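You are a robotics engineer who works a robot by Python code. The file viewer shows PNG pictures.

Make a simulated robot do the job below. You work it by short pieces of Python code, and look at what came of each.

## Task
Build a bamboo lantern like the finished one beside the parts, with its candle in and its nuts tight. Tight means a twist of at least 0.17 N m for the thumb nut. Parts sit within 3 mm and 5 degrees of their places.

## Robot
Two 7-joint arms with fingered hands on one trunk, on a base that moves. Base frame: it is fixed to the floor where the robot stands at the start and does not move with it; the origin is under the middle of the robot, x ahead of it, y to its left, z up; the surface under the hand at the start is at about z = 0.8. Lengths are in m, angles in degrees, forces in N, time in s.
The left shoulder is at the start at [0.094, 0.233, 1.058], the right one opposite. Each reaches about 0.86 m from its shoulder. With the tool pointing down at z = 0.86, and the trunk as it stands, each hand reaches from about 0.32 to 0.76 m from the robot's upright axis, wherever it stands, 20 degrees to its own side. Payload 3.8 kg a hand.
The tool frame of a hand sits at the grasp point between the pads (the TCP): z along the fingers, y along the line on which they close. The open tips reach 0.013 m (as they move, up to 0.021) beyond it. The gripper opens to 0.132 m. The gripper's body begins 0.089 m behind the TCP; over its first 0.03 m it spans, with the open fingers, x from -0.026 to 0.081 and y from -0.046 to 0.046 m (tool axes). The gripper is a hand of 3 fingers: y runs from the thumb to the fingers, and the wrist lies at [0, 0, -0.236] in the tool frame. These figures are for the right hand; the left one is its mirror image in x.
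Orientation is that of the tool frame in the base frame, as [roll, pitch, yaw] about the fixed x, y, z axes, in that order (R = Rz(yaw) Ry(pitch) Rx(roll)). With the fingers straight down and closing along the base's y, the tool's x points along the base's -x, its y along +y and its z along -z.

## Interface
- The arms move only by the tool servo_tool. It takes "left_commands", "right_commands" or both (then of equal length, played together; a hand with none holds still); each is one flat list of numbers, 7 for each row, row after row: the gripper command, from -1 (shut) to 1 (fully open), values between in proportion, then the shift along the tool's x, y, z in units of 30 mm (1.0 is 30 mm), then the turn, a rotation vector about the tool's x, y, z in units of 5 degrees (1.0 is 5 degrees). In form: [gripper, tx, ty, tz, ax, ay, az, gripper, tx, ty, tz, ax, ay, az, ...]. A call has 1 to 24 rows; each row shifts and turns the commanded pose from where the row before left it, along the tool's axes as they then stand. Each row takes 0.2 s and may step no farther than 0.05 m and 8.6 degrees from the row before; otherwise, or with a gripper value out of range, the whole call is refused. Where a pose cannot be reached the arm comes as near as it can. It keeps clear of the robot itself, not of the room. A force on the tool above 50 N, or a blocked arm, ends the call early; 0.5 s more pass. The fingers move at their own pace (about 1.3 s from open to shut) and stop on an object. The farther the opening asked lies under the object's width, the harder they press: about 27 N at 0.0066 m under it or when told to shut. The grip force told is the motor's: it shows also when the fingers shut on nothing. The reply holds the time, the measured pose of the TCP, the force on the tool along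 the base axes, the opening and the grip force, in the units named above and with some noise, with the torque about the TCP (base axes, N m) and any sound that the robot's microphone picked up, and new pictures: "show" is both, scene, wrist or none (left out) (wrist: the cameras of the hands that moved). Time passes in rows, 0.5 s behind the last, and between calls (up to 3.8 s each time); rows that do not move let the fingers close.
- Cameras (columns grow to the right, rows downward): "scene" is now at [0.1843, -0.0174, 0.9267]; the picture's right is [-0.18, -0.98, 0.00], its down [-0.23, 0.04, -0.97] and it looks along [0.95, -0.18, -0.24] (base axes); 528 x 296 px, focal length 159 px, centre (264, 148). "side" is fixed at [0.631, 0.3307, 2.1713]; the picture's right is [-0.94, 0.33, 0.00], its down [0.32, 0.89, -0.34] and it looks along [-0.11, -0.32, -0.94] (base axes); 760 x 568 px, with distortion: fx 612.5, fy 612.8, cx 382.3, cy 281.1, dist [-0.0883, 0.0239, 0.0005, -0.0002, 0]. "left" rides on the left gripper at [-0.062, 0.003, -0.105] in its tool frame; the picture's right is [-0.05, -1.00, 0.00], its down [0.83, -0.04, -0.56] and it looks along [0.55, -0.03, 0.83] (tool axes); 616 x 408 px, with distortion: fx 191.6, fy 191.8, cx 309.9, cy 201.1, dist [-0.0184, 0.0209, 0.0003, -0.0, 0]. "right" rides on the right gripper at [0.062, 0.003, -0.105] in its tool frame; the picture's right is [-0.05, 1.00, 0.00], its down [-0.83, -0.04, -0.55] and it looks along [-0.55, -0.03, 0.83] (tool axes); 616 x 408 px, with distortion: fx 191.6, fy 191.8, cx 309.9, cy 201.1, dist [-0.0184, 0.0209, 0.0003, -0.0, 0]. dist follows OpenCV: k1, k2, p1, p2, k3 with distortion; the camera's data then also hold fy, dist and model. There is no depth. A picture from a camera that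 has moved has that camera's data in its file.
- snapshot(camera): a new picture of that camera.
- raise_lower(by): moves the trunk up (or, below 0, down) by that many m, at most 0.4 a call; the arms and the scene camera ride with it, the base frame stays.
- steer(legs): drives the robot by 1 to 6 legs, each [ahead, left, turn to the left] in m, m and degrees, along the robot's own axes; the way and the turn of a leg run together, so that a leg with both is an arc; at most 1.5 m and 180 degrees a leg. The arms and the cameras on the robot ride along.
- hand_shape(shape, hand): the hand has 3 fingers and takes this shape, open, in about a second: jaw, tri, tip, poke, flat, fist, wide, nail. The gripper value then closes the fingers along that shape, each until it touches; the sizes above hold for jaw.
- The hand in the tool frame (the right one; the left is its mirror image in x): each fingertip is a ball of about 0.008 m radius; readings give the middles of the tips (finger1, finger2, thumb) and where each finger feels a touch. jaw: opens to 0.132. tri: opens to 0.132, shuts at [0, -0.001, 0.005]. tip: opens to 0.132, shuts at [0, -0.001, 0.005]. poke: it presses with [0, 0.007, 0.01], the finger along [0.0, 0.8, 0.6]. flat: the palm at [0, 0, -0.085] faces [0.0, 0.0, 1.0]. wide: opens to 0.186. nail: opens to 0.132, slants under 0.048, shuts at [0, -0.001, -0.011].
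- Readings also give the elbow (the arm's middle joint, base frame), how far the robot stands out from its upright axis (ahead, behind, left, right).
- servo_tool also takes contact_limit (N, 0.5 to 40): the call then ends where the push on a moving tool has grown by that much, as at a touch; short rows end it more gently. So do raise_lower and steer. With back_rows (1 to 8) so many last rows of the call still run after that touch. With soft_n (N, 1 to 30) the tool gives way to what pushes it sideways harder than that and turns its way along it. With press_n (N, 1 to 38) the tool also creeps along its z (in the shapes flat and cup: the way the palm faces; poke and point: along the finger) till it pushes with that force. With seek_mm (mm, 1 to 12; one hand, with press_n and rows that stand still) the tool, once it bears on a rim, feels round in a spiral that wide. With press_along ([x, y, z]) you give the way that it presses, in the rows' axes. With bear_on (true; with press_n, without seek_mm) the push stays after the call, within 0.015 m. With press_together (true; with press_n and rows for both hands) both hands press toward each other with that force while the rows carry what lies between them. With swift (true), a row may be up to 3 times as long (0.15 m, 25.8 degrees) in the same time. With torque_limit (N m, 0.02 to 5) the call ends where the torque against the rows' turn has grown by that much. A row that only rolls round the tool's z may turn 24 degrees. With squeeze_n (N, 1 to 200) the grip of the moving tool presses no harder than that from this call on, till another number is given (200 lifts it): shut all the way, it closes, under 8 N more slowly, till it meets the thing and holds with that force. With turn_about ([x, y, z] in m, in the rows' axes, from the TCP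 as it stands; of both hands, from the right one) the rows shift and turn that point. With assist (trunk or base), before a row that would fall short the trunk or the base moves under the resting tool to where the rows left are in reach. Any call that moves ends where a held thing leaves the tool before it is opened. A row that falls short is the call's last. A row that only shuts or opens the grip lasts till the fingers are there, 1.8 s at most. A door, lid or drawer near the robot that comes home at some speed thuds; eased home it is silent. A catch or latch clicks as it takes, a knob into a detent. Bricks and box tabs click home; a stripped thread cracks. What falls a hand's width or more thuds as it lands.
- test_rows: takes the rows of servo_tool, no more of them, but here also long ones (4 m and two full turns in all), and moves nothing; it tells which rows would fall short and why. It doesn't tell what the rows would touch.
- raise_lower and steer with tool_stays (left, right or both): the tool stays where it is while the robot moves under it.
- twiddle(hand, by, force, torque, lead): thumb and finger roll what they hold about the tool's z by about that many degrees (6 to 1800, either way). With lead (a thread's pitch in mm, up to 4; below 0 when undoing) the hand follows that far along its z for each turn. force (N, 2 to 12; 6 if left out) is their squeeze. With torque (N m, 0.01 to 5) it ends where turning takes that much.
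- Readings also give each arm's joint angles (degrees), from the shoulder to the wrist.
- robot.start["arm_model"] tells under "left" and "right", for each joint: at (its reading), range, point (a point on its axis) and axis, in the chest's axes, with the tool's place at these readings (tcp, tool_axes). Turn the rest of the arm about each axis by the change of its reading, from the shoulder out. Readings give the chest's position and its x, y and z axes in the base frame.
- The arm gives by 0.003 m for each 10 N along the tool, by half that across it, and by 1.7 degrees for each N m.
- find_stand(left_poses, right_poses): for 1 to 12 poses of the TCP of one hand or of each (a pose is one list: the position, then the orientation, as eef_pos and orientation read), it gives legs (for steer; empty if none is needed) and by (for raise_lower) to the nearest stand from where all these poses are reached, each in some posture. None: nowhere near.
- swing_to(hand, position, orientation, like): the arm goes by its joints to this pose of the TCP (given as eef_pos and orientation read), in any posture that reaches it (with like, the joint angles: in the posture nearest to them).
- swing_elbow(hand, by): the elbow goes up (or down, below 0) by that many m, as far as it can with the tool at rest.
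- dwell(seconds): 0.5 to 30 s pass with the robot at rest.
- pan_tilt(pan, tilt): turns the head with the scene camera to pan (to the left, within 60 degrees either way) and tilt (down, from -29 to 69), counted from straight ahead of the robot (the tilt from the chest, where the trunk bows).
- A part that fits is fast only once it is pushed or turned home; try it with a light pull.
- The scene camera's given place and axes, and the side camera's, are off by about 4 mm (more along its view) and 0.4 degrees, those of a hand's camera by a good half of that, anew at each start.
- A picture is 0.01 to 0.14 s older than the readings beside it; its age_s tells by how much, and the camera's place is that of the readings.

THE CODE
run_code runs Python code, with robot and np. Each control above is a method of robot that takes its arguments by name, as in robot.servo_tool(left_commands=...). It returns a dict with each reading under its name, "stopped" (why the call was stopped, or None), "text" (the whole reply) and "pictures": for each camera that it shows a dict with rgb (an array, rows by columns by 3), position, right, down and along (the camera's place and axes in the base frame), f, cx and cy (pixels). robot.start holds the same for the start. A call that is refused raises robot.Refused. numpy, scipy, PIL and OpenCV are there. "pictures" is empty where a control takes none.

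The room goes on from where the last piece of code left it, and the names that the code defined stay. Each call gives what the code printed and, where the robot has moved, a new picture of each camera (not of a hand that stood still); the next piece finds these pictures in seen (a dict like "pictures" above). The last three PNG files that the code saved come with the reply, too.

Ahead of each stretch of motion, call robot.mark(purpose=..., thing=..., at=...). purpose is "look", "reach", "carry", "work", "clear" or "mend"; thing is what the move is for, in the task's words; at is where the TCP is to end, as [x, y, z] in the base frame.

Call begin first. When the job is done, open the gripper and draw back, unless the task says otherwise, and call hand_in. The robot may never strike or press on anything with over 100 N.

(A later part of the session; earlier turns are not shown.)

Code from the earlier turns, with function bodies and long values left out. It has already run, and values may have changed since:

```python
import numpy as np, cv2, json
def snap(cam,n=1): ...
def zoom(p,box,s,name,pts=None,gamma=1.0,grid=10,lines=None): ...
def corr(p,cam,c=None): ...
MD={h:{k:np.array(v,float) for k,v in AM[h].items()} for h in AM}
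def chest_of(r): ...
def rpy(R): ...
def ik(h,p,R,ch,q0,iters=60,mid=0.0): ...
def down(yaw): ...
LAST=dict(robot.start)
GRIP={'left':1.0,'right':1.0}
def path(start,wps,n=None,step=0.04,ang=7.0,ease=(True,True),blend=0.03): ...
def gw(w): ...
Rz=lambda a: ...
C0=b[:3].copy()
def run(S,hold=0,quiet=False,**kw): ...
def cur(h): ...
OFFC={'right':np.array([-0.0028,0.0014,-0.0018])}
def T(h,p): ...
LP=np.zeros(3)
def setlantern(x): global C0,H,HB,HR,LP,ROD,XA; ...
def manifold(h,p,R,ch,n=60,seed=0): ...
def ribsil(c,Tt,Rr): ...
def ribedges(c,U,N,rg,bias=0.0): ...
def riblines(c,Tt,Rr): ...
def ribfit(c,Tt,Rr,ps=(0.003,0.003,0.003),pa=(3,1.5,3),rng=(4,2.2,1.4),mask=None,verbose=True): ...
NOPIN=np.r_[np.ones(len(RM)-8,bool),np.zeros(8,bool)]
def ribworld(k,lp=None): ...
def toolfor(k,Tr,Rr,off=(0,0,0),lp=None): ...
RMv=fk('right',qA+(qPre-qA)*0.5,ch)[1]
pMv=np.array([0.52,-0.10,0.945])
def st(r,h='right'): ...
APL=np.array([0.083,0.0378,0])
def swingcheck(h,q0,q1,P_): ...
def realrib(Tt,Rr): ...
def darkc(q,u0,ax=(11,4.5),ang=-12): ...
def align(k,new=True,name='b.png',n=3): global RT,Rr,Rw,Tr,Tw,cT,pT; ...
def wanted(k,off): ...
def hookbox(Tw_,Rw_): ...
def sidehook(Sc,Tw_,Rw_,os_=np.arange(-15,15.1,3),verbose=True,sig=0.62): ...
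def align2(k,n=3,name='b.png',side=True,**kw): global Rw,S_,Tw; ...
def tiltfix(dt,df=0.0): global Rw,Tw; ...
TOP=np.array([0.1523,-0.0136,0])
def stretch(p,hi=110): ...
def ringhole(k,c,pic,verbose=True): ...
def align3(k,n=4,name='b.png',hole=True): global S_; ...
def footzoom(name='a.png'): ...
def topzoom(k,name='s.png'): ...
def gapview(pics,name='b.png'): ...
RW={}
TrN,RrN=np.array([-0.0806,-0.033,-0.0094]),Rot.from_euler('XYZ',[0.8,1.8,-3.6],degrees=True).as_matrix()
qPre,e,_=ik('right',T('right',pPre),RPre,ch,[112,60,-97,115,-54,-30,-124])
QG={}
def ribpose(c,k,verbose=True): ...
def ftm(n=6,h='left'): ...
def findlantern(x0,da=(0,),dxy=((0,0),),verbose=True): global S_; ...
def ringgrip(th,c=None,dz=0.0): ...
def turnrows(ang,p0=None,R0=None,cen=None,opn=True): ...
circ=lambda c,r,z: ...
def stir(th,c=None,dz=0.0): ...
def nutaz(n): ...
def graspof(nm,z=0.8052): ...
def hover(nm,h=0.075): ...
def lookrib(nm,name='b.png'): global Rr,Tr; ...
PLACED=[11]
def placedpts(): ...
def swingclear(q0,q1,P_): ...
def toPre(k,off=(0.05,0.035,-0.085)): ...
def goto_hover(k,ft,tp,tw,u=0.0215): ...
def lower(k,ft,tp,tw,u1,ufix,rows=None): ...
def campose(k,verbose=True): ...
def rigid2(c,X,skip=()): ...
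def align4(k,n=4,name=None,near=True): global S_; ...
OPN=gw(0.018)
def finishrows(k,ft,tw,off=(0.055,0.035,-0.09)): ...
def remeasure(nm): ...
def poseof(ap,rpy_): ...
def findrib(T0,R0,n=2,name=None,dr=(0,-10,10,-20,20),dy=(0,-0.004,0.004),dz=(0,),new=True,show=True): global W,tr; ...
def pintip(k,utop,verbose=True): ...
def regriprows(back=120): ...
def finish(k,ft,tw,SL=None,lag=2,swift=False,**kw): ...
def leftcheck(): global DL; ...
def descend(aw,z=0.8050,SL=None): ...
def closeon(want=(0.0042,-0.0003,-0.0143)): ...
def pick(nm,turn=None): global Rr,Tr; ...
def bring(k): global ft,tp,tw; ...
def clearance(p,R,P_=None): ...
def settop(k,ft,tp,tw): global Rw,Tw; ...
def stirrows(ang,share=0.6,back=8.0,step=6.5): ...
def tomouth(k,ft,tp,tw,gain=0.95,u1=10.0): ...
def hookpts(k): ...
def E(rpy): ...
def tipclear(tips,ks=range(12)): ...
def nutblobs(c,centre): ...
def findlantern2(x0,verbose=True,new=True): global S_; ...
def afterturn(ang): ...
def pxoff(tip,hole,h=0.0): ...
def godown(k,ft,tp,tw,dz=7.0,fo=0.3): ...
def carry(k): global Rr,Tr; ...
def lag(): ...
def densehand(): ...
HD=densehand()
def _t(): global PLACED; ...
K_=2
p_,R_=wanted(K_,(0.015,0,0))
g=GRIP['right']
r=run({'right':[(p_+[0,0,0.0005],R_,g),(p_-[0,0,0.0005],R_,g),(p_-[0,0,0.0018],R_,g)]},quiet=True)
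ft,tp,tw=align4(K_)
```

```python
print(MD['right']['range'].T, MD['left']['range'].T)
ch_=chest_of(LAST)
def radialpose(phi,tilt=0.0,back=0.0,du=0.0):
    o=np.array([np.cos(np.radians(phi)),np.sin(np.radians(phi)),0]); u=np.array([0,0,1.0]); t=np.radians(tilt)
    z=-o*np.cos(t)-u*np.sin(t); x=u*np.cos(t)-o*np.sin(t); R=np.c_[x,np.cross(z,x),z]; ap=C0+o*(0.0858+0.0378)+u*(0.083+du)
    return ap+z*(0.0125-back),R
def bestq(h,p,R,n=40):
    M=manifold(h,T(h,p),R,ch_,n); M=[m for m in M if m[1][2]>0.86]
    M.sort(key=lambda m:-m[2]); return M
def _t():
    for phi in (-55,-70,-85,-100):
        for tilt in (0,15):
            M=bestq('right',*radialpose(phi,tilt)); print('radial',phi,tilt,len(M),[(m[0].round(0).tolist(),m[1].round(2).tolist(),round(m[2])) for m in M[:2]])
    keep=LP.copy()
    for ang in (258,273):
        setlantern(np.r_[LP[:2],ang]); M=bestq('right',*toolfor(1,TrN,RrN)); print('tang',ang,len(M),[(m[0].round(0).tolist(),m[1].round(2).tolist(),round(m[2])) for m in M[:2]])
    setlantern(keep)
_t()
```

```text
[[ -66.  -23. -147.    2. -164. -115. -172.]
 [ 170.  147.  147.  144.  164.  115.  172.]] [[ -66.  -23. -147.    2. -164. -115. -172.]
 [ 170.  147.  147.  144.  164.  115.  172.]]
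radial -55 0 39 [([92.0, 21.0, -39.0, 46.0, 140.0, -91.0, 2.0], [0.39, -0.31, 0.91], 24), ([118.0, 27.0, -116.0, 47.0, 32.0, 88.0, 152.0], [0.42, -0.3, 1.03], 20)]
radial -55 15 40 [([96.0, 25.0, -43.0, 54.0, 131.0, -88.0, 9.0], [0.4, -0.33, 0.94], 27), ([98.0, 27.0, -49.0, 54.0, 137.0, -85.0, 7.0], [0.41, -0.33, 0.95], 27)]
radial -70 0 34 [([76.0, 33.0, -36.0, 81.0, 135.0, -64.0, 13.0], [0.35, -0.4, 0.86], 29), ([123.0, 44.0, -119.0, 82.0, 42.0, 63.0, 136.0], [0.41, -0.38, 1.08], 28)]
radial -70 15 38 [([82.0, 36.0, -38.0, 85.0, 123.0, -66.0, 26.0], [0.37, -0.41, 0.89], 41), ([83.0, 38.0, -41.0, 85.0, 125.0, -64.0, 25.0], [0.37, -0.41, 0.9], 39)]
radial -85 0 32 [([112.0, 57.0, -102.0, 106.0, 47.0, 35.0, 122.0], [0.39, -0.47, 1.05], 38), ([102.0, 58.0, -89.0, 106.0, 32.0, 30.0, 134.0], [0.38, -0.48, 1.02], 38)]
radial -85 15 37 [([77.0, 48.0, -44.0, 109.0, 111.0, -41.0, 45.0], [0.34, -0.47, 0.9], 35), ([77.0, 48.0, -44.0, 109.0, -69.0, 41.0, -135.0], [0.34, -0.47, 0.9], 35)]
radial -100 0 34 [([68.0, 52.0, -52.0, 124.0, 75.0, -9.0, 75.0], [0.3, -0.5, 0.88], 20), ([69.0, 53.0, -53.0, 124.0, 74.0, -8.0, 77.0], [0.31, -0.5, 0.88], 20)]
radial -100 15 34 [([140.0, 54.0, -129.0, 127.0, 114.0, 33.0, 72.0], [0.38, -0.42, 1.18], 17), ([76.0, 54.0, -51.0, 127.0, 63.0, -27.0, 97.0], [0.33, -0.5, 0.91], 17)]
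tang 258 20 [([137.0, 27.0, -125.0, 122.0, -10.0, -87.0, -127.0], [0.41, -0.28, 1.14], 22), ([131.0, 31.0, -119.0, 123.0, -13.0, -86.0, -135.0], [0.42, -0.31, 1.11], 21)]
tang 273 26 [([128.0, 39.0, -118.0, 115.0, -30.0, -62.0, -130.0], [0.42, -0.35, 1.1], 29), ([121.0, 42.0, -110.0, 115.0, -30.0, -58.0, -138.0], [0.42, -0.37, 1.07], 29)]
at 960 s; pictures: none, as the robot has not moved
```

```python
ANG=288.5; finish(K_,ft,tw,stirrows(ANG),lag=0); afterturn(ANG)
```

```text
t 965.0 stopped None
965.0 [0.4349, 0.1117, 0.9995] w 0.0676 g 0.1 F [0.2, 0.1, -0.2] [[-11.2, 42.0, 4.3], [12.2, 41.6, 6.3], [0.9, -44.0, 3.9]] touch None
965.0 [0.562, -0.0165, 0.9559] w 0.0171 g 0.0 F [0.7, 0.3, 0.0] [[12.3, 16.8, -11.0], [-12.1, 17.3, -10.7], [-0.7, -16.2, -12.2]] touch None
lantern [-14.38   8.32 288.61] nuts [0, 1] [[0.55, -0.0], [0.02, -0.12]] holes 3 [0.14 0.37 0.33]
twists [(11, 0.9), (10, 2.2), (9, -8.4), (8, -0.0), (7, -0.0), (6, -3.3), (5, -1.5), (4, -3.0), (3, -1.6), (2, -1.3)]
at 965 s; pictures: scene, right, left, side
```

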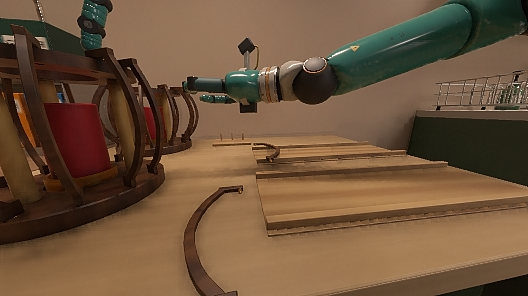

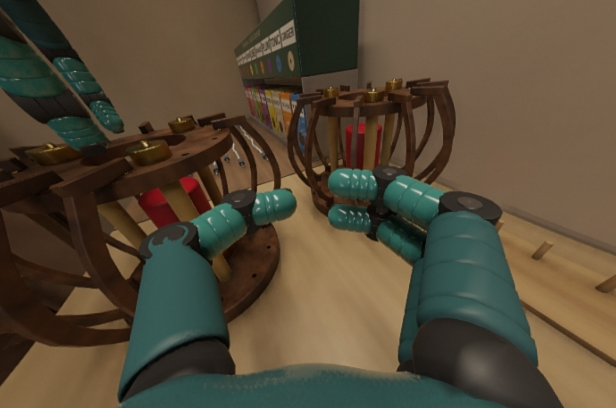

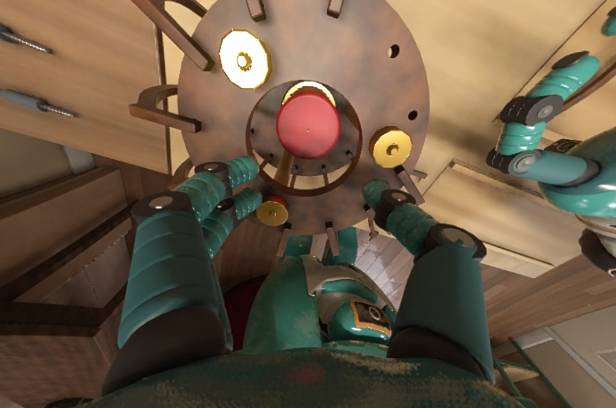

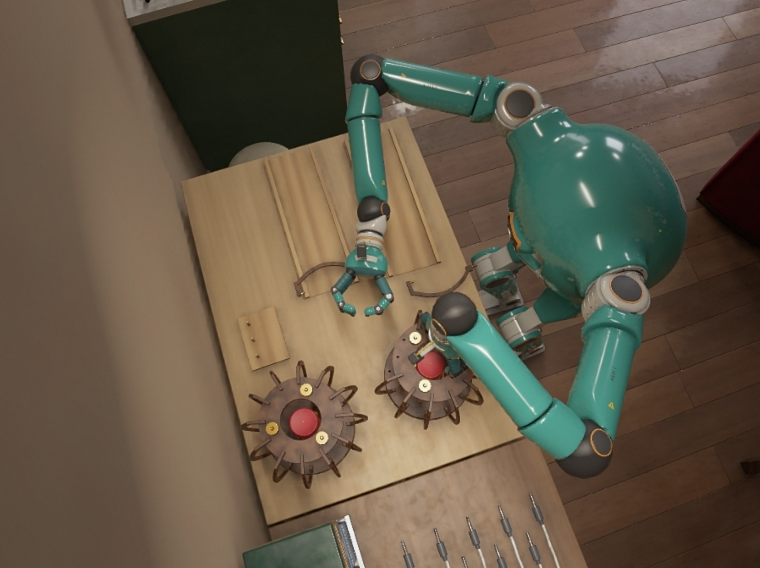

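```python
def _t():
    p,R=graspof('F0'); q,e,_=ik('right',p+[0,0,0.075],R,chest_of(LAST),QG['F0'],mid=0.05); d=swingclear(np.array(LAST['right_joint angles']),q,HD); print('hover swing clear',d); assert d>0.02
_t(); K_=1; pick('F0'); bring(K_); lag()
```

```text
hover swing clear 0.030915291170770357
  side F0 [ 0.   0.1 -0. ] (np.int64(114), np.float64(0.09428506125073408))
  swing [126.  53. -87.  81. -77.  88. -30.] [0.834 0.133 0.215]
t 968.2 stopped: None
  right [0.5905, -0.2031, 0.8812] [178.1, 0.1, -5.5] F [-0.8, 0.9, 0.2] T [-0.01, 0.02, -0.01] w 0.0171 g 0.0 q [127.0, 53.2, -87.3, 80.8, -76.3, 88.3, -30.1]
  n 136 med 0.20 score 132 apex [ 4.38 -2.37 64.02] roll,pitch,yaw [ 1.96 -1.24 -5.14] foot [-81.6 -32.5  61.1]
  apex by reading [ 0.5948 -0.2033  0.8171] yaw -0.4 side [ 0.5953 -0.2021  0.8214] cmd-read [-0.2 -0.2 -1. ]
969.7 [0.5895, -0.2042, 0.8023] w 0.0171 g 0.0 F [0.1, 0.7, -0.1] [[12.3, 16.8, -11.0], [-12.1, 17.3, -10.7], [-0.6, -17.7, -11.8]] touch None
  n 122 med 0.28 score 94 apex [  5.02   0.54 -15.64] roll,pitch,yaw [ 1.08 -0.02 -3.67] foot [-80.2 -31.9 -16.3]
972.3 [0.5898, -0.2038, 0.804] w 0.0062 g 4.8 F [0.1, 0.6, 0.2] [[12.6, 9.8, -10.3], [-11.6, 9.2, -10.6], [-0.3, -10.5, -13.0]] touch [[10.1, 3.9, -11.9], [-10.1, 3.9, -12.3], [0.5, -4.3, -13.2]]
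  n 111 med 0.20 score 90 apex [  4.27  -0.57 -12.29] roll,pitch,yaw [ 2.04 -0.78 -3.88] foot [-81.1 -32.6 -14.6]
  rows 12 rib z [0.826 0.848 0.874 0.896 0.915 0.923 0.926 0.926 0.922 0.918 0.915 0.915]
975.0 [0.5199, -0.0991, 0.9433] w 0.0045 g 10.2 F [-0.1, 0.6, -0.7] [[12.5, 10.0, -12.0], [-11.4, 9.0, -11.6], [-0.4, -9.5, -12.6]] touch [[11.0, 4.2, -11.8], [-10.6, 3.3, -11.2], [-0.4, -4.6, -12.7]]
  n 111 med 0.24 score 101 apex [  4.51  -0.19 -13.91] roll,pitch,yaw [ 3.01 -0.05 -3.13] foot [-80.4 -33.3 -15.7]
  swing [ 115.   62.  -97.  116.  -54.  -28. -124.] [0.897 0.129 0.224] [0.857 0.127 0.238] ribs 0.021
977.2 [0.5676, -0.0083, 0.9519] w 0.0045 g 9.7 F [-0.5, -0.4, -0.1] [[11.8, 8.9, -12.5], [-11.4, 9.0, -11.6], [-0.4, -9.5, -12.6]] touch [[11.0, 3.2, -11.5], [-9.4, 2.8, -11.7], [-0.2, -3.9, -13.0]]
  n 113 med 0.23 score 101 apex [  3.84  -0.33 -12.67] roll,pitch,yaw [ 5.4   0.14 -3.46] foot [-81.3 -32.9 -15.5]
  true-read [-1.8 -0.4  0.8] [-0.07 -0.1  -0.24] [0, 1] [0.09 0.34]
  foot u,o,w [ 49.79  36.11 -83.27] top [ 51.54  34.69 -84.59] twist [ 1.95  0.08 -0.48]
  ring hole alone [-0.2 -0.6 -0.2] fit [ 0.  -0.5 -0.1] 2
 => foot [ 51.5  36.  -83.9] top [ 51.5  34.2 -84.5] twist 2.0
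979.1 [0.5702, 0.0824, 0.9214] w 0.0034 g 9.8 F [0.2, 0.2, -0.8] [[11.7, 8.5, -10.5], [-11.4, 9.0, -11.6], [-0.1, -10.4, -12.1]] touch [[11.4, 3.0, -11.2], [-10.0, 3.3, -11.0], [0.7, -3.5, -12.1]]
  n 118 med 0.22 score 106 apex [  3.81  -0.58 -12.3 ] roll,pitch,yaw [ 3.3   0.15 -3.35] foot [-81.3 -33.4 -14. ]
  true-read [-1.4 -0.1  0.8] [-0.06 -0.12 -0.24] [1] [0.03]
  foot u,o,w [19.82 -1.16  1.79] top [21.74 -0.77  1.76] twist [-0.34 -0.18  0.2 ]
  hook by side 1.8, by hand 1.8
  ring hole do -1.3 contrast 28
 => foot [21.5 -1.3  1.2] top [21.7 -1.   1.8] twist -0.3
  pin tip px [278.2 297.5] (model [279.3 298.5]) contrast 0.10 -> h,o,w [ 5.7 -1.9  2. ]
  cmd-read u,o,w [-0.7  1.2  0.7] [-0.08  0.18  0.11]
at 979 s; pictures: scene, right, side, a.png, s.png
```

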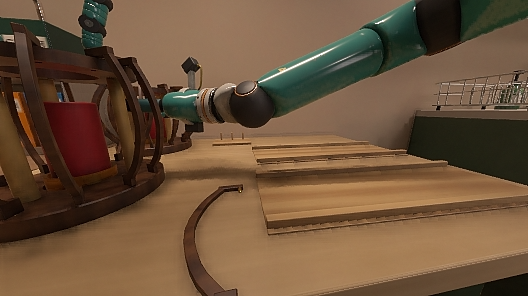

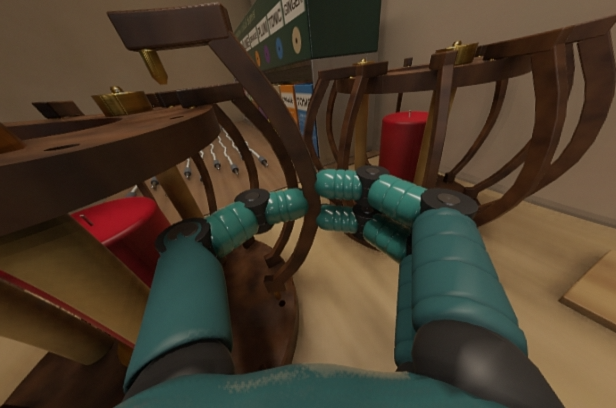

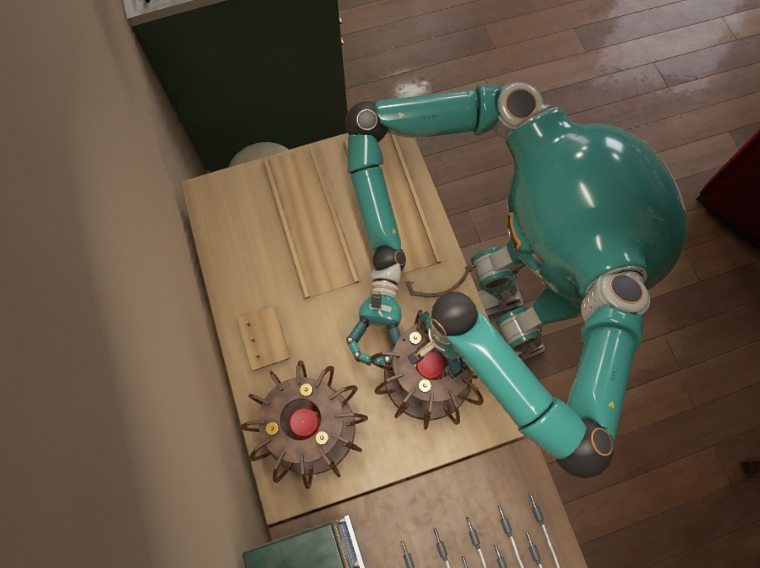

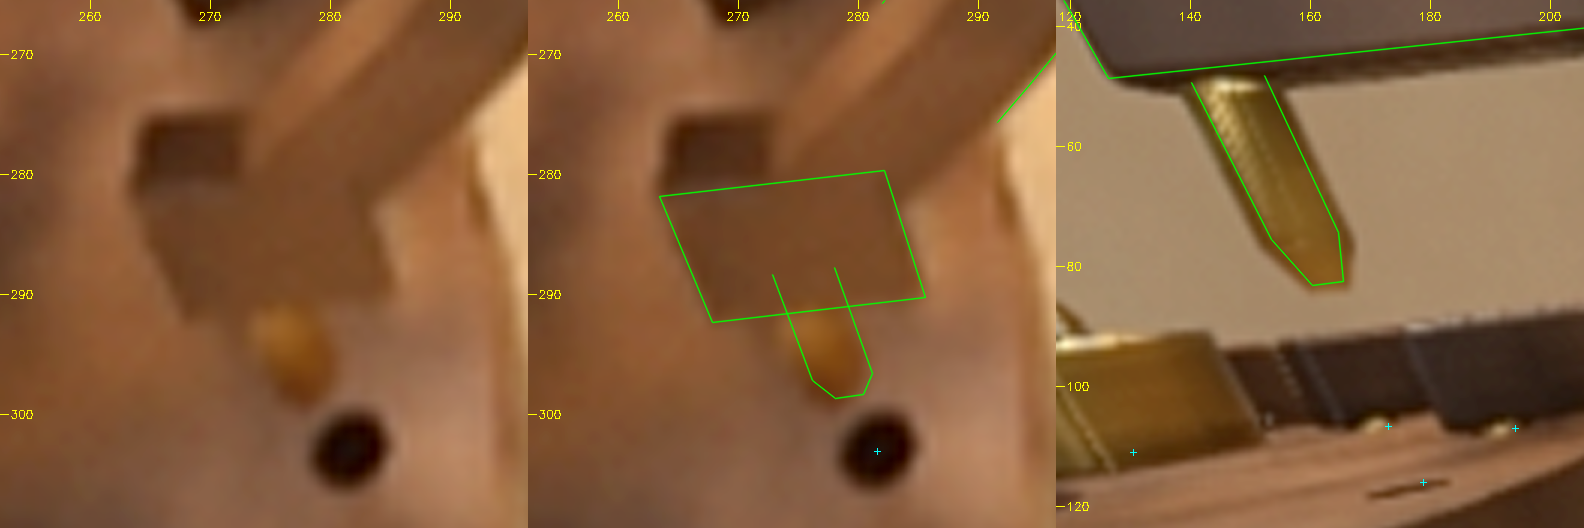

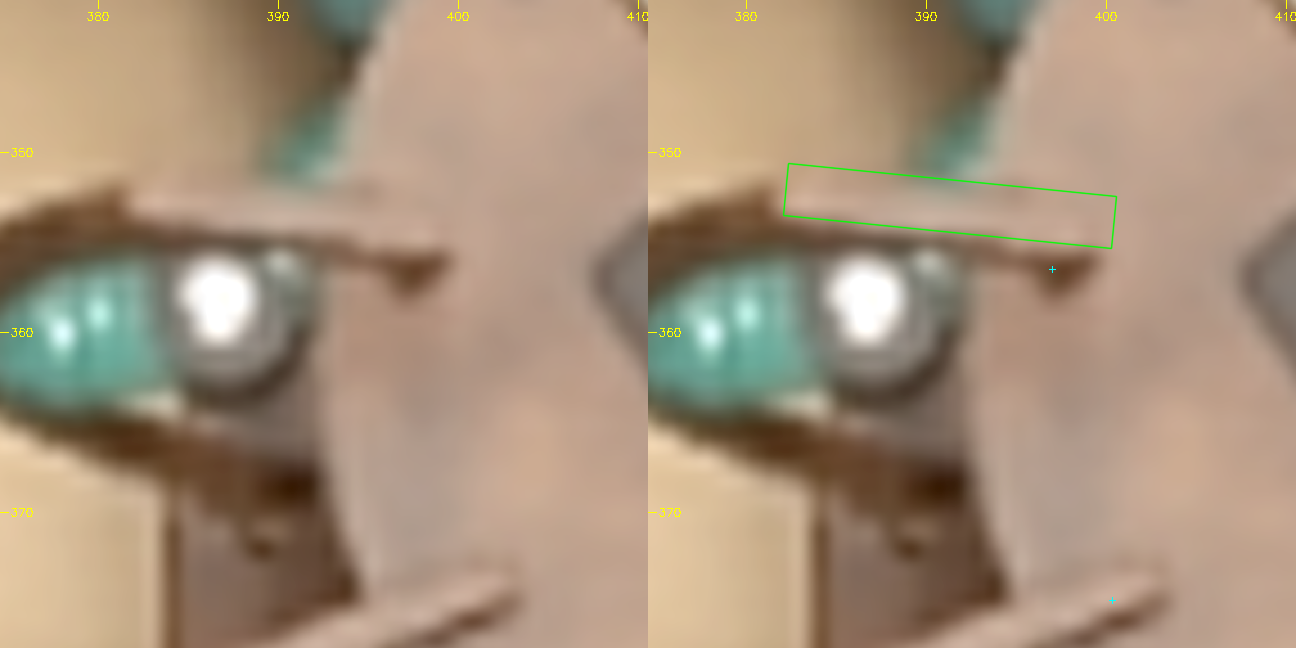

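```python
ft=np.array([21.5,-1.0,1.8]); tp=np.array([21.7,0.0,2.1]); lower(K_,ft,tp,tw,13.2,18.8); lag(); ft,tp,tw=align4(K_); footzoom(); topzoom(K_)
```

```text
980.3 [0.5709, 0.083, 0.9121] w 0.0033 g 10.3 F [0.4, -0.4, -0.3] [[11.7, 8.5, -10.5], [-11.4, 9.0, -11.6], [-0.1, -10.4, -12.1]] touch [[11.3, 2.5, -10.3], [-10.7, 2.4, -10.8], [0.7, -3.8, -12.4]]
  cmd-read u,o,w [ 0.6  1.3 -2.1] [0.03 0.17 0.23]
  n 111 med 0.23 score 103 apex [  3.9   -0.56 -11.9 ] roll,pitch,yaw [ 4.2  -0.48 -3.32] foot [-81.1 -33.4 -15. ]
  true-read [-1.1 -0.1  0.8] [-0.06 -0.13 -0.25] [1] [0.02]
  foot u,o,w [10.26  0.21  1.96] top [12.06 -0.66  2.9 ] twist [ 0.48 -0.63 -0.27]
  hook by side 2.1, by hand 3.0
 => foot [12.   0.1  1.4] top [12.1 -0.4  2.1] twist 0.5
at 980 s; pictures: scene, right, side, a.png, s.png
```

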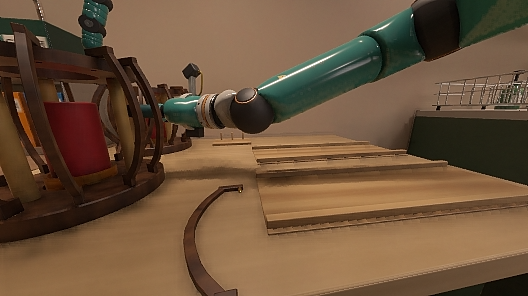

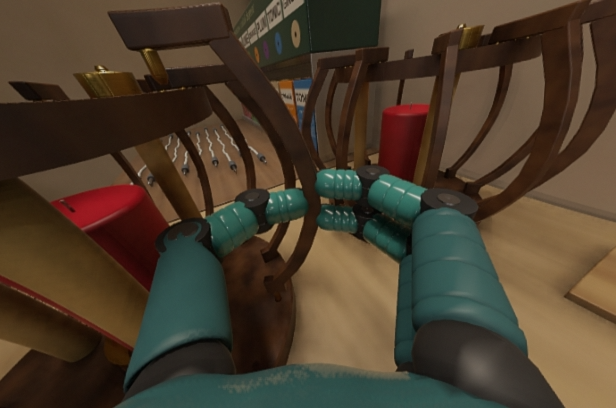

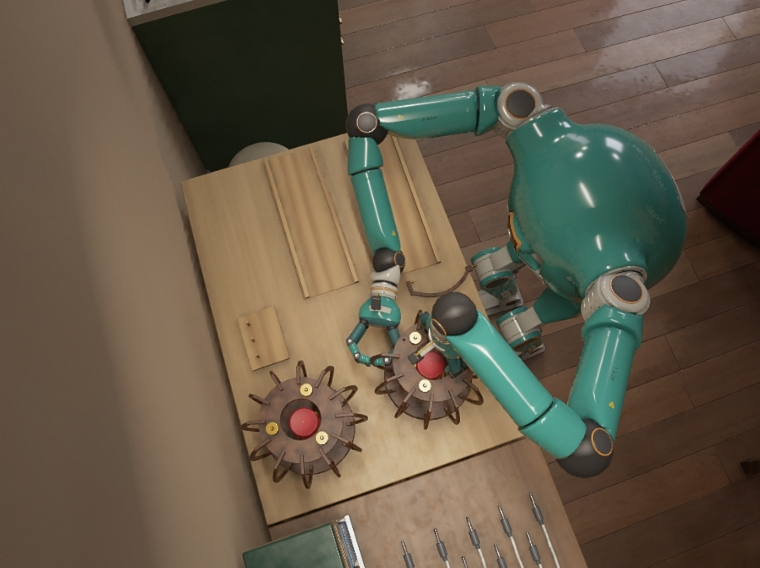

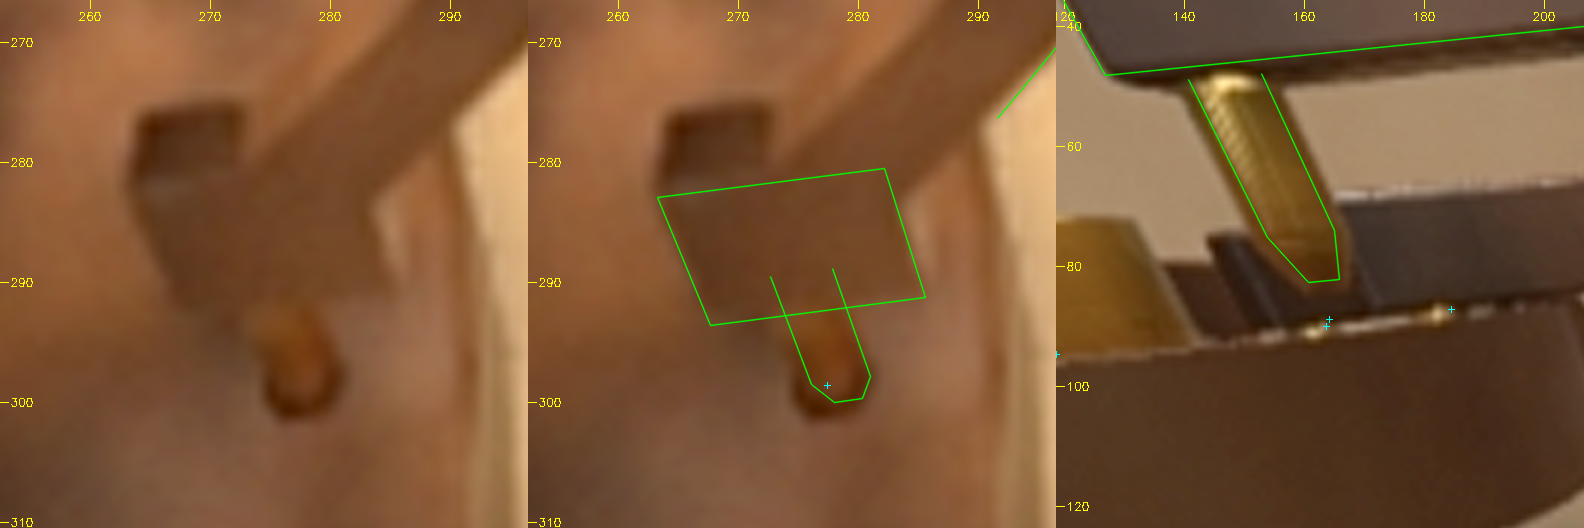

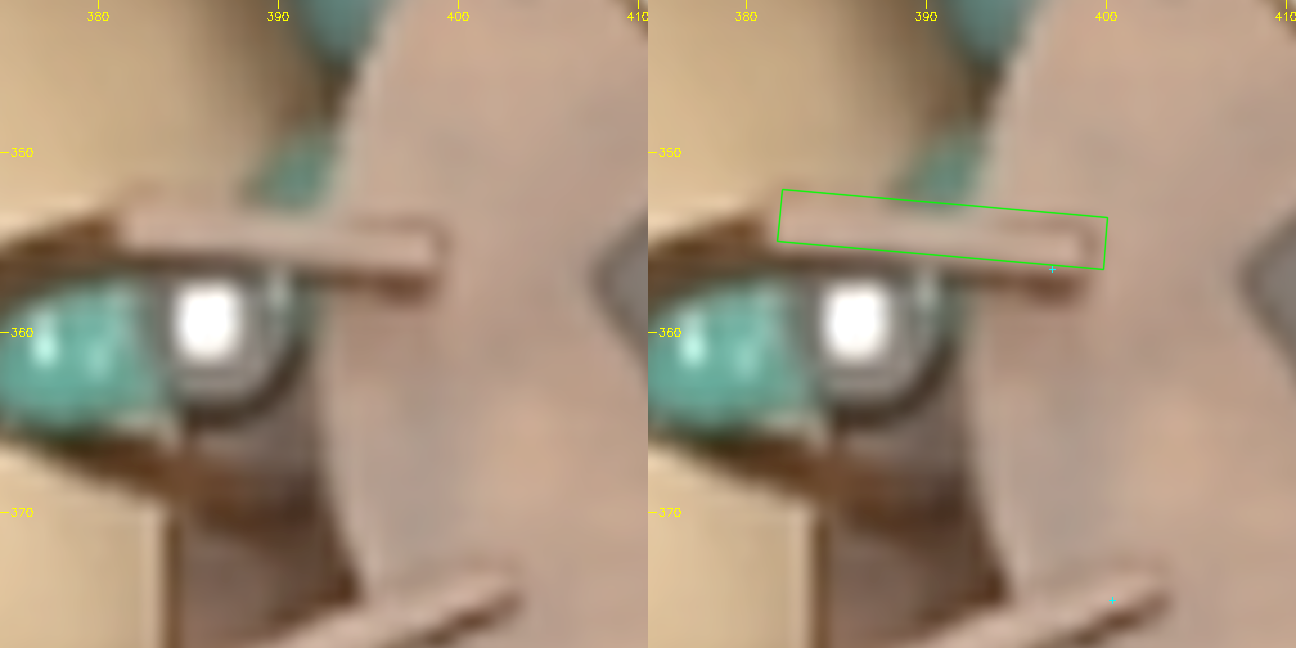

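```python
godown(K_,np.array([12.0,2.0,0.0]),np.array([12.1,1.4,1.1]),0.5,dz=6.0); lag(); ft,tp,tw=align4(K_); topzoom(K_)
```

```text
move [-1.1 -0.1  0.3]
981.5 [0.5694, 0.0814, 0.9065] w 0.0033 g 9.8 F [0.5, -1.0, 0.5] [[11.7, 8.5, -10.5], [-11.4, 9.0, -11.6], [-0.1, -10.4, -12.1]] touch [[10.6, 2.7, -10.5], [-9.5, 3.1, -11.1], [-0.3, -4.3, -11.7]]
  cmd-read u,o,w [ 0.5  1.  -0.6] [ 0.14  0.1  -0.27]
  n 106 med 0.23 score 94 apex [  4.41  -0.49 -12.23] roll,pitch,yaw [ 3.97 -0.25 -3.55] foot [-80.8 -33.  -14.9]
  true-read [-1.5 -0.3  0.8] [-0.06 -0.12 -0.24] [0] [0.01]
  foot u,o,w [ 5.03 -0.63  0.45] top [ 6.83 -1.58 -0.36] twist [ 0.13  0.06 -0.3 ]
  hook by side -0.0, by hand -0.3
 => foot [ 6.7 -0.7 -0.2] top [ 6.8 -2.  -0. ] twist 0.1
at 982 s; pictures: scene, right, side, s.png
```

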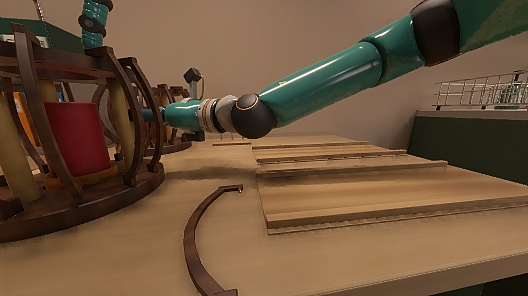

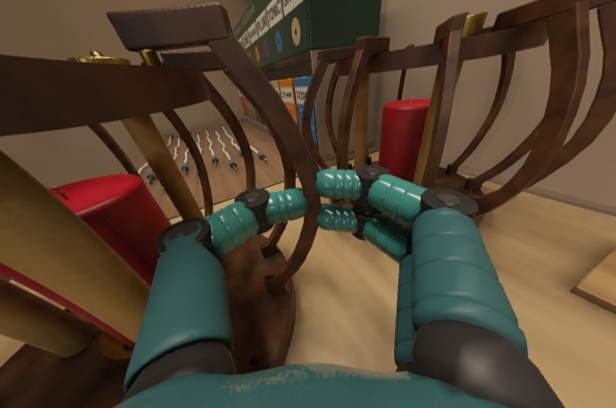

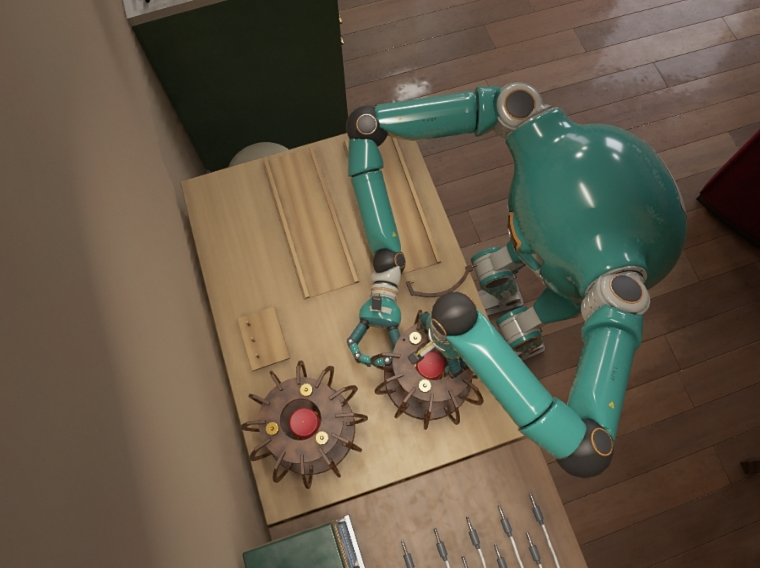

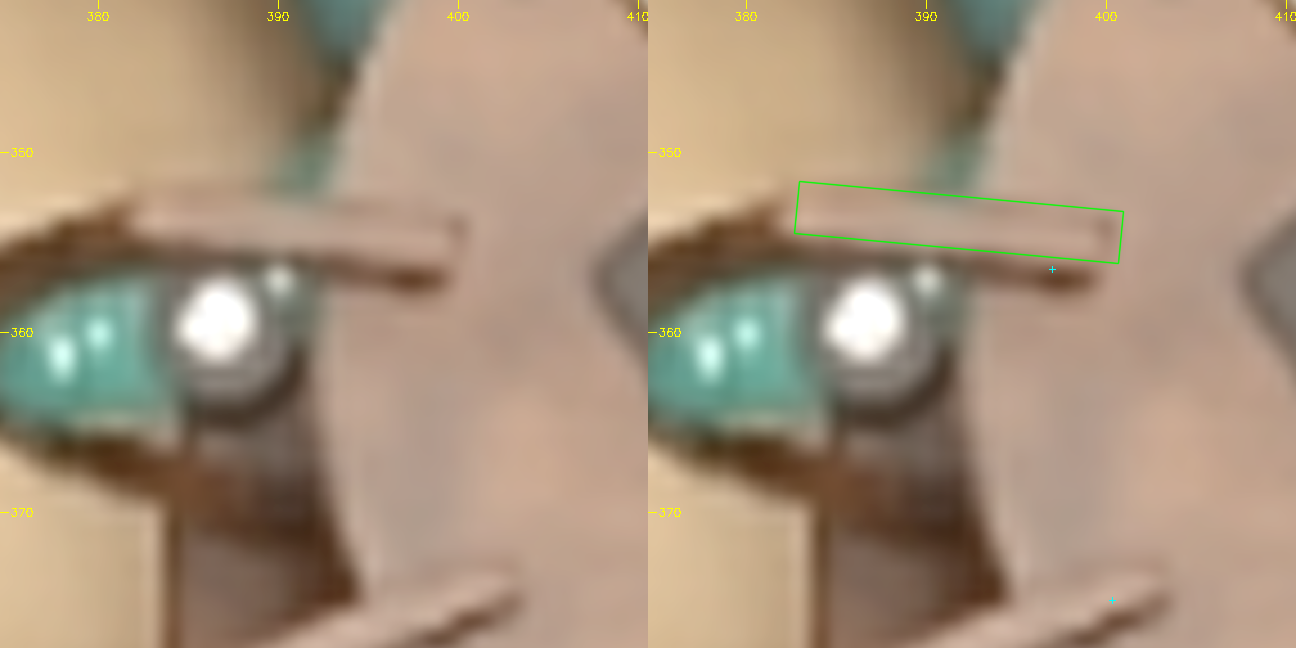

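```python
def _t():
    c=corr(snap('side',4),'side'); best=None
    for yaw in (-14,-10,-6,-2):
        for dx in (-0.008,0,0.008):
            for dy in (-0.006,0,0.006):
                R0=Rz(yaw); a=np.array([0.34+dx,-0.045+dy,0.8040])
                T1,R1=ribfit(c,a-R0@APL,R0,ps=(0.008,0.008,0.0003),pa=(0.3,0.3,5),rng=(4,2.5,1.5,1.0),mask=NOPIN,verbose=False)
                Xl,U,N=ribsil(c,T1,R1); Uo,ok,wt=ribedges(c,U,N,1.0); e=((Uo-U)*N).sum(1); sc=(np.exp(-0.5*(e/0.35)**2)*ok*NOPIN).sum()
                if best is None or sc>best[0]: best=(sc,T1,R1,ribfit.info)
    sc,T1,R1,info=best; RW['N0']=(T1,R1); print(sc,info,'foot',T1,'apex',T1+R1@APL,'top',T1+R1@TOP,'yaw',np.degrees(np.arctan2(R1[1,0],R1[0,0])))
    zoom(stretch(c,230),(395,245,495,345),9,'s.png',None,0.9,10,riblines(c,T1,R1))
_t(); print(RW['F0'][0]+RW['F0'][1]@APL)
```

```text
115.55906492593101 (np.int64(134), np.float64(0.1348727992160011)) foot [ 0.2591 -0.0872  0.8041] apex [ 0.3418 -0.0487  0.804 ] top [ 0.4115 -0.0995  0.8041] yaw 0.48294927705112783
[ 0.5919 -0.2045  0.8217]
at 982 s; pictures: s.png
```

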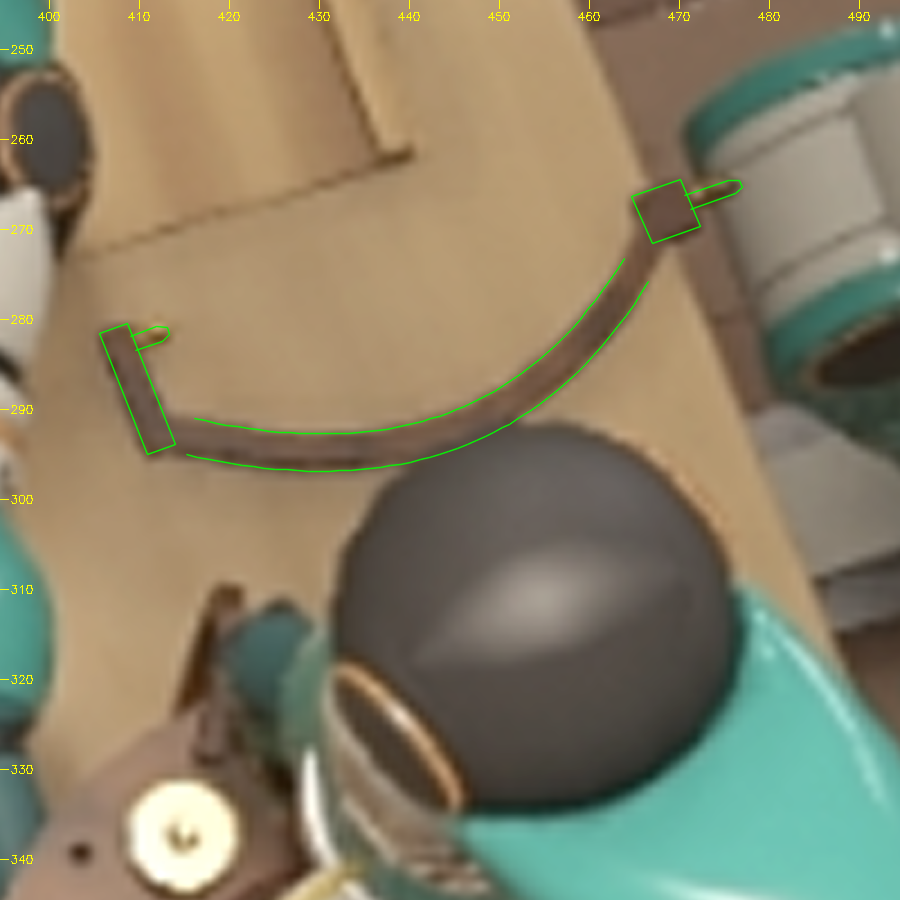

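```python
print(LAST['left_joint angles'],LAST['right_joint angles'], rpy(cur('left')[1]))
ch_=chest_of(LAST); qL=np.array(LAST['left_joint angles']); qR=np.array(LAST['right_joint angles'])
def Lrot(th): return down(th-0.7-90)
def _t():
    print('thumb dir check',np.degrees(np.arctan2(*(-Lrot(285)[:2,1])[::-1])))
    for nm,p,th in [('hand',(0.50,-0.08,1.0),275),('hand',(0.50,-0.08,1.0),290),('mid',(0.51,-0.01,1.0),340),('slot',(0.499,0.053,1.0),395),('hand',(0.50,-0.08,1.0),100),('slot',(0.499,0.053,1.0),215),('stir',(0.455,0.105,0.99),350)]:
        q,e,pts=ik('left',np.array(p),Lrot(th),ch_,qL,mid=0.05); print(nm,th,q.round(0),round(e,4),pts[3].round(2))
    T1,R1=RW['N0']; p=T('right',T1+R1@APL); p[2]=0.803
    for tl in (0,):
        M=bestq('right',p+OFFC['right'],down(-3.5)); print('pick',len(M),[(m[0].round(0).tolist(),m[1].round(2).tolist(),round(m[2])) for m in M[:6]])
    for al in (80,95,110):
        z=np.array([np.cos(np.radians(al)),np.sin(np.radians(al)),0]); x=np.array([0,0,1.0]); R=np.c_[x,np.cross(z,x),z]
        for p in ((0.47,-0.085,0.925),(0.51,-0.02,0.935)):
            q,e,pts=ik('right',np.array(p),R,ch_,qR,mid=0.05); print('right',al,p,q.round(0),round(e,4),pts[3].round(2))
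_t()
```

```text
[131.3, 78.1, -70.4, 114.5, -64.1, 101.0, -5.6] [111.3, 43.8, -97.3, 103.9, -48.0, -34.2, -131.0] [ 180.        0.     -165.0078]
thumb dir check -75.69999999999999
hand 275 [140.  43. -80.  85. -66.  96. -13.] 0.0 [0.39 0.19 1.19]
hand 290 [141.  43. -81.  85. -66.  96.   2.] 0.0 [0.39 0.19 1.19]
mid 340 [140.  54. -83.  91. -66.  96.  47.] 0.0 [0.37 0.25 1.19]
slot 395 [140.  65. -84.  98. -65.  96.  98.] 0.0 [0.35 0.31 1.19]
hand 100 [152.  44. -98.  85. -55.  86. 166.] 0.0 [0.36 0.19 1.24]
slot 215 [135.  64. -77.  98. -67.  99. -80.] 0.0 [0.35 0.31 1.18]
stir 350 [136.  77. -79. 111. -65.  97.  55.] 0.0 [0.31 0.36 1.18]
pick 21 [([114.0, 34.0, -75.0, 120.0, -92.0, 90.0, 24.0], [0.42, -0.34, 1.04], 24), ([143.0, 34.0, -104.0, 120.0, -77.0, 59.0, 21.0], [0.4, -0.3, 1.19], 24), ([122.0, 35.0, -83.0, 120.0, -88.0, 82.0, 24.0], [0.42, -0.33, 1.08], 24), ([128.0, 36.0, -89.0, 120.0, -85.0, 75.0, 24.0], [0.42, -0.33, 1.11], 24), ([122.0, 35.0, -83.0, 120.0, -88.0, 81.0, 24.0], [0.42, -0.33, 1.08], 24), ([129.0, 36.0, -90.0, 120.0, -84.0, 74.0, 24.0], [0.42, -0.33, 1.12], 24)]
right 80 (0.47, -0.085, 0.925) [ 105.   78.  -97.  122. -121.  -28.  -72.] 0.0 [ 0.31 -0.56  1.06]
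right 80 (0.51, -0.02, 0.935) [ 108.   66.  -94.  113. -114.  -24.  -74.] 0.0 [ 0.36 -0.51  1.05]
right 95 (0.47, -0.085, 0.925) [ 118.   71. -113.  108. -139.  -47.  -51.] 0.0 [ 0.35 -0.52  1.1 ]
right 95 (0.51, -0.02, 0.935) [ 121.   59. -112.   98. -133.  -46.  -50.] 0.0 [ 0.38 -0.46  1.1 ]
right 110 (0.47, -0.085, 0.925) [ 123.   61. -119.   93. -147.  -66.  -42.] 0.0 [ 0.38 -0.47  1.1 ]
right 110 (0.51, -0.02, 0.935) [ 124.   49. -118.   81. -142.  -67.  -39.] 0.0 [ 0.4  -0.41  1.1 ]
at 982 s; pictures: none, as the robot has not moved
```

```python
def pickpose(z=0.804,du=-0.002):
    T1,R1=RW['N0']; yaw=np.degrees(np.arctan2(R1[1,0],R1[0,0])); Rn=down(yaw); p=T('right',T1+R1@(APL+[du,0,0])); p[2]=z; return p,Rn
def _t():
    old=list(PLACED); PLACED.append(1)
    SR,n0,pP=finishrows(1,ft,tw); print([clearance(p+OFFC['right'],R,HD)[0] for p,R,g in SR[n0:]],SR[-1][0])
    pH,RH_=pickpose(0.875)
    for off in [(0.055,0.035,-0.09),(0.06,0.04,-0.13),(0.06,0.03,-0.17),(0.06,0.02,-0.20)]:
        p,R=toolfor(1,TrN,RrN,off=off); q0,e,_=ik('right',T('right',p),R,ch_,qPre)
        for qs in ([122,35,-83,120,-88,82,24],):
            q1,e1,pts=ik('right',pH,RH_,ch_,qs,mid=0.05); print(off,p.round(3),q0.round(0),q1.round(0),'clear %.3f'%swingclear(q0,q1,HD),swingcheck('right',q0,q1,HD).min(1), clearance(p,R,HD))
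    PLACED[:]=old
_t(); print(pMv, RMv.round(2), OPN, gw(0.018))
```

```text
[np.float64(0.011), np.float64(0.014), np.float64(0.017), np.float64(0.023), np.float64(0.029), np.float64(0.036), np.float64(0.039)] [ 0.5641 -0.0148  0.9558]
(0.055, 0.035, -0.09) [ 0.561 -0.016  0.957] [ 113.   64.  -95.  115.  -58.  -23. -119.] [131.  38. -79. 119. -77.  83.  18.] clear 0.002 [0.851 0.065 0.223] (np.float64(0.039), np.float64(0.111))
(0.06, 0.04, -0.13) [ 0.549 -0.055  0.962] [ 110.   71.  -92.  120.  -65.  -21. -114.] [131.  38. -79. 119. -77.  83.  18.] clear 0.002 [0.851 0.092 0.252] (np.float64(0.065), np.float64(0.151))
(0.06, 0.03, -0.17) [ 0.522 -0.087  0.962] [ 108.   78.  -92.  126.  -70.  -21. -112.] [131.  38. -79. 119. -77.  83.  18.] clear 0.004 [0.848 0.116 0.287] (np.float64(0.085), np.float64(0.192))
(0.06, 0.02, -0.2) [ 0.501 -0.11   0.962] [ 106.   84.  -92.  131.  -74.  -21. -109.] [131.  38. -79. 119. -77.  83.  18.] clear 0.014 [0.846 0.134 0.31 ] (np.float64(0.107), np.float64(0.224))
[ 0.52  -0.1    0.945] [[ 0.71  0.69  0.13]
 [ 0.41 -0.57  0.71]
 [ 0.57 -0.45 -0.69]] -0.7272727272727273 -0.7272727272727273
at 982 s; pictures: none, as the robot has not moved
```

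```python
def _t():
    old=list(PLACED); PLACED.append(1)
    for off in [(0.055,0.035,-0.09),(0.06,0.04,-0.13),(0.06,0.03,-0.17)]:
        p,R=toolfor(1,TrN,RrN,off=off); q0,e,_=ik('right',T('right',p),R,ch_,qPre)
        for d in [(0.0,-0.03,0.02),(0.01,-0.05,0.02),(0.03,-0.06,0.02),(0.02,-0.08,0.03)]:
            pH,RH_=pickpose(0.875); pH=pH+d
            for qs in ([105,35,-66,120,-95,98,24],[125,35,-83,120,-88,82,24]):
                q1,e1,pts=ik('right',pH,RH_,ch_,qs,mid=0.0); print(off,d,q1.round(0),'clear %.3f'%swingclear(q0,q1,HD),swingcheck('right',q0,q1,HD).min(1)[:2])
    PLACED[:]=old
_t()
```

```text
(0.055, 0.035, -0.09) (0.0, -0.03, 0.02) [114.  37. -57. 123. -82. 104.  21.] clear 0.001 [0.856 0.073]
(0.055, 0.035, -0.09) (0.0, -0.03, 0.02) [130.  44. -75. 123. -74.  87.  17.] clear 0.003 [0.864 0.074]
(0.055, 0.035, -0.09) (0.01, -0.05, 0.02) [113.  41. -56. 124. -81. 104.  18.] clear 0.003 [0.857 0.078]
(0.055, 0.035, -0.09) (0.01, -0.05, 0.02) [129.  48. -75. 124. -74.  87.  14.] clear 0.001 [0.863 0.083]
(0.055, 0.035, -0.09) (0.03, -0.06, 0.02) [112.  44. -56. 122. -82. 104.  13.] clear 0.005 [0.856 0.081]
(0.055, 0.035, -0.09) (0.03, -0.06, 0.02) [128.  50. -76. 122. -75.  87.  10.] clear 0.003 [0.861 0.089]
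(0.055, 0.035, -0.09) (0.02, -0.08, 0.03) [112.  47. -54. 126. -79. 105.  14.] clear 0.006 [0.865 0.085]
(0.055, 0.035, -0.09) (0.02, -0.08, 0.03) [129.  54. -74. 126. -73.  88.  10.] clear 0.003 [0.87  0.092]
(0.06, 0.04, -0.13) (0.0, -0.03, 0.02) [114.  37. -57. 123. -82. 104.  21.] clear 0.002 [0.854 0.097]
(0.06, 0.04, -0.13) (0.0, -0.03, 0.02) [130.  44. -75. 123. -74.  87.  17.] clear 0.003 [0.864 0.101]
(0.06, 0.04, -0.13) (0.01, -0.05, 0.02) [113.  41. -56. 124. -81. 104.  18.] clear 0.002 [0.855 0.104]
(0.06, 0.04, -0.13) (0.01, -0.05, 0.02) [129.  48. -75. 124. -74.  87.  14.] clear 0.002 [0.863 0.11 ]
(0.06, 0.04, -0.13) (0.03, -0.06, 0.02) [112.  44. -56. 122. -82. 104.  13.] clear 0.006 [0.854 0.109]
(0.06, 0.04, -0.13) (0.03, -0.06, 0.02) [128.  50. -76. 122. -75.  87.  10.] clear 0.002 [0.861 0.117]
(0.06, 0.04, -0.13) (0.02, -0.08, 0.03) [112.  47. -54. 126. -79. 105.  14.] clear 0.003 [0.862 0.114]
(0.06, 0.04, -0.13) (0.02, -0.08, 0.03) [129.  54. -74. 126. -73.  88.  10.] clear 0.003 [0.869 0.123]
(0.06, 0.03, -0.17) (0.0, -0.03, 0.02) [114.  37. -57. 123. -82. 104.  21.] clear 0.009 [0.85  0.122]
(0.06, 0.03, -0.17) (0.0, -0.03, 0.02) [130.  44. -75. 123. -74.  87.  17.] clear 0.011 [0.861 0.126]
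(0.06, 0.03, -0.17) (0.01, -0.05, 0.02) [113.  41. -56. 124. -81. 104.  18.] clear 0.012 [0.851 0.129]
(0.06, 0.03, -0.17) (0.01, -0.05, 0.02) [129.  48. -75. 124. -74.  87.  14.] clear 0.016 [0.86  0.135]
(0.06, 0.03, -0.17) (0.03, -0.06, 0.02) [112.  44. -56. 122. -82. 104.  13.] clear 0.015 [0.85  0.134]
(0.06, 0.03, -0.17) (0.03, -0.06, 0.02) [128.  50. -76. 122. -75.  87.  10.] clear 0.019 [0.857 0.141]
(0.06, 0.03, -0.17) (0.02, -0.08, 0.03) [112.  47. -54. 126. -79. 105.  14.] clear 0.019 [0.857 0.139]
(0.06, 0.03, -0.17) (0.02, -0.08, 0.03) [129.  54. -74. 126. -73.  88.  10.] clear 0.024 [0.865 0.147]
at 982 s; pictures: none, as the robot has not moved
```

```python
def _t():
    global SN0
    old=list(PLACED); PLACED.append(1)
    SR,n0,pP=finishrows(1,ft,tw); pH,RH_=pickpose(0.878); pH=pH+[0,-0.012,0]
    pc,Rcm,g=cur('right'); Hk,Rd=ribworld(1); p1=SR[n0-1][0]; pM=p1+Rd@[0.010,0.007,-0.033]
    S2=path((p1,Rcm,OPN),[(pM,Rcm,OPN),(T('right',pP)+[0,-0.01,0],SR[-1][1],OPN),(pMv+[-0.02,-0.01,-0.005],RMv,OPN),(pH+[0.02,-0.025,0.02],RH_,gw(0.019)),(pH,RH_,gw(0.019))],step=0.03,ang=8,blend=0.03)
    SN0=SR[:n0]+S2; print(len(SN0),[float(clearance(p+OFFC['right'],R,HD)[0]) for p,R,g in S2]); print([round(float((p+HD@R.T)[:,2].min()),3) for p,R,g in S2])
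    PLACED[:]=old
    q=qR.copy()
    for i,(p,R,g) in enumerate(S2):
        q,e,pts=ik('right',p,R,ch_,q,mid=0.0); print(i,p.round(3),q.round(0),round(e,4))
_t()
```

```text
28 [0.012, 0.013, 0.02, 0.028, 0.036, 0.05, 0.059, 0.067, 0.076, 0.085, 0.093, 0.094, 0.09, 0.084, 0.079, 0.068, 0.058, 0.049, 0.044, 0.042, 0.045, 0.047]
[0.848, 0.855, 0.871, 0.888, 0.898, 0.92, 0.924, 0.921, 0.918, 0.915, 0.913, 0.911, 0.91, 0.909, 0.909, 0.909, 0.907, 0.905, 0.901, 0.892, 0.884, 0.881]
0 [0.568 0.072 0.903] [ 111.   45.  -97.  105.  -49.  -34. -131.] 0.0001
1 [0.564 0.051 0.91 ] [ 111.   49.  -97.  109.  -50.  -34. -130.] 0.0
2 [0.563 0.025 0.924] [ 111.   55.  -97.  112.  -52.  -31. -128.] 0.0
3 [0.563 0.001 0.94 ] [ 111.   60.  -95.  114.  -55.  -26. -124.] 0.0001
4 [ 0.562 -0.017  0.949] [ 111.   64.  -93.  116.  -59.  -23. -120.] 0.0
5 [ 0.555 -0.034  0.952] [ 117.   68.  -97.  119.  -49.  -16. -121.] 0.0
6 [ 0.545 -0.05   0.951] [ 125.   71. -103.  121.  -41.  -11. -121.] 0.0
7 [ 0.535 -0.063  0.949] [ 134.   73. -110.  122.  -33.   -5. -120.] 0.0
8 [ 0.526 -0.076  0.946] [ 142.   73. -117.  121.  -28.    2. -117.] 0.0
9 [ 0.516 -0.089  0.944] [ 149.   73. -123.  120.  -25.    9. -114.] 0.0
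10 [ 0.504 -0.099  0.941] [ 155.   71. -128.  119.  -23.   17. -109.] 0.0
11 [ 0.491 -0.105  0.937] [ 161.   68. -133.  118.  -22.   20. -103.] 0.0001
12 [ 0.476 -0.105  0.933] [ 169.   62. -141.  121.  -21.   18.  -94.] 0.0001
13 [ 0.459 -0.102  0.927] [ 170.   61. -136.  124.  -44.   22.  -63.] 0.0
14 [ 0.441 -0.099  0.922] [ 168.   60. -130.  125.  -56.   29.  -42.] 0.0
15 [ 0.423 -0.096  0.917] [ 170.   55. -129.  125.  -57.   33.  -31.] 0.0
16 [ 0.406 -0.092  0.911] [ 170.   51. -126.  125.  -56.   39.  -22.] 0.0
17 [ 0.388 -0.089  0.906] [ 170.   47. -124.  123.  -53.   44.  -16.] 0.0
18 [ 0.369 -0.084  0.899] [ 170.   42. -122.  121.  -49.   48.  -10.] 0.0001
19 [ 0.354 -0.073  0.889] [ 170.   38. -121.  120.  -47.   48.   -7.] 0.0
20 [ 0.346 -0.063  0.881] [ 170.   35. -120.  121.  -47.   47.   -5.] 0.0
21 [ 0.343 -0.059  0.878] [ 170.   34. -120.  120.  -47.   46.   -4.] 0.0001
at 982 s; pictures: none, as the robot has not moved
```

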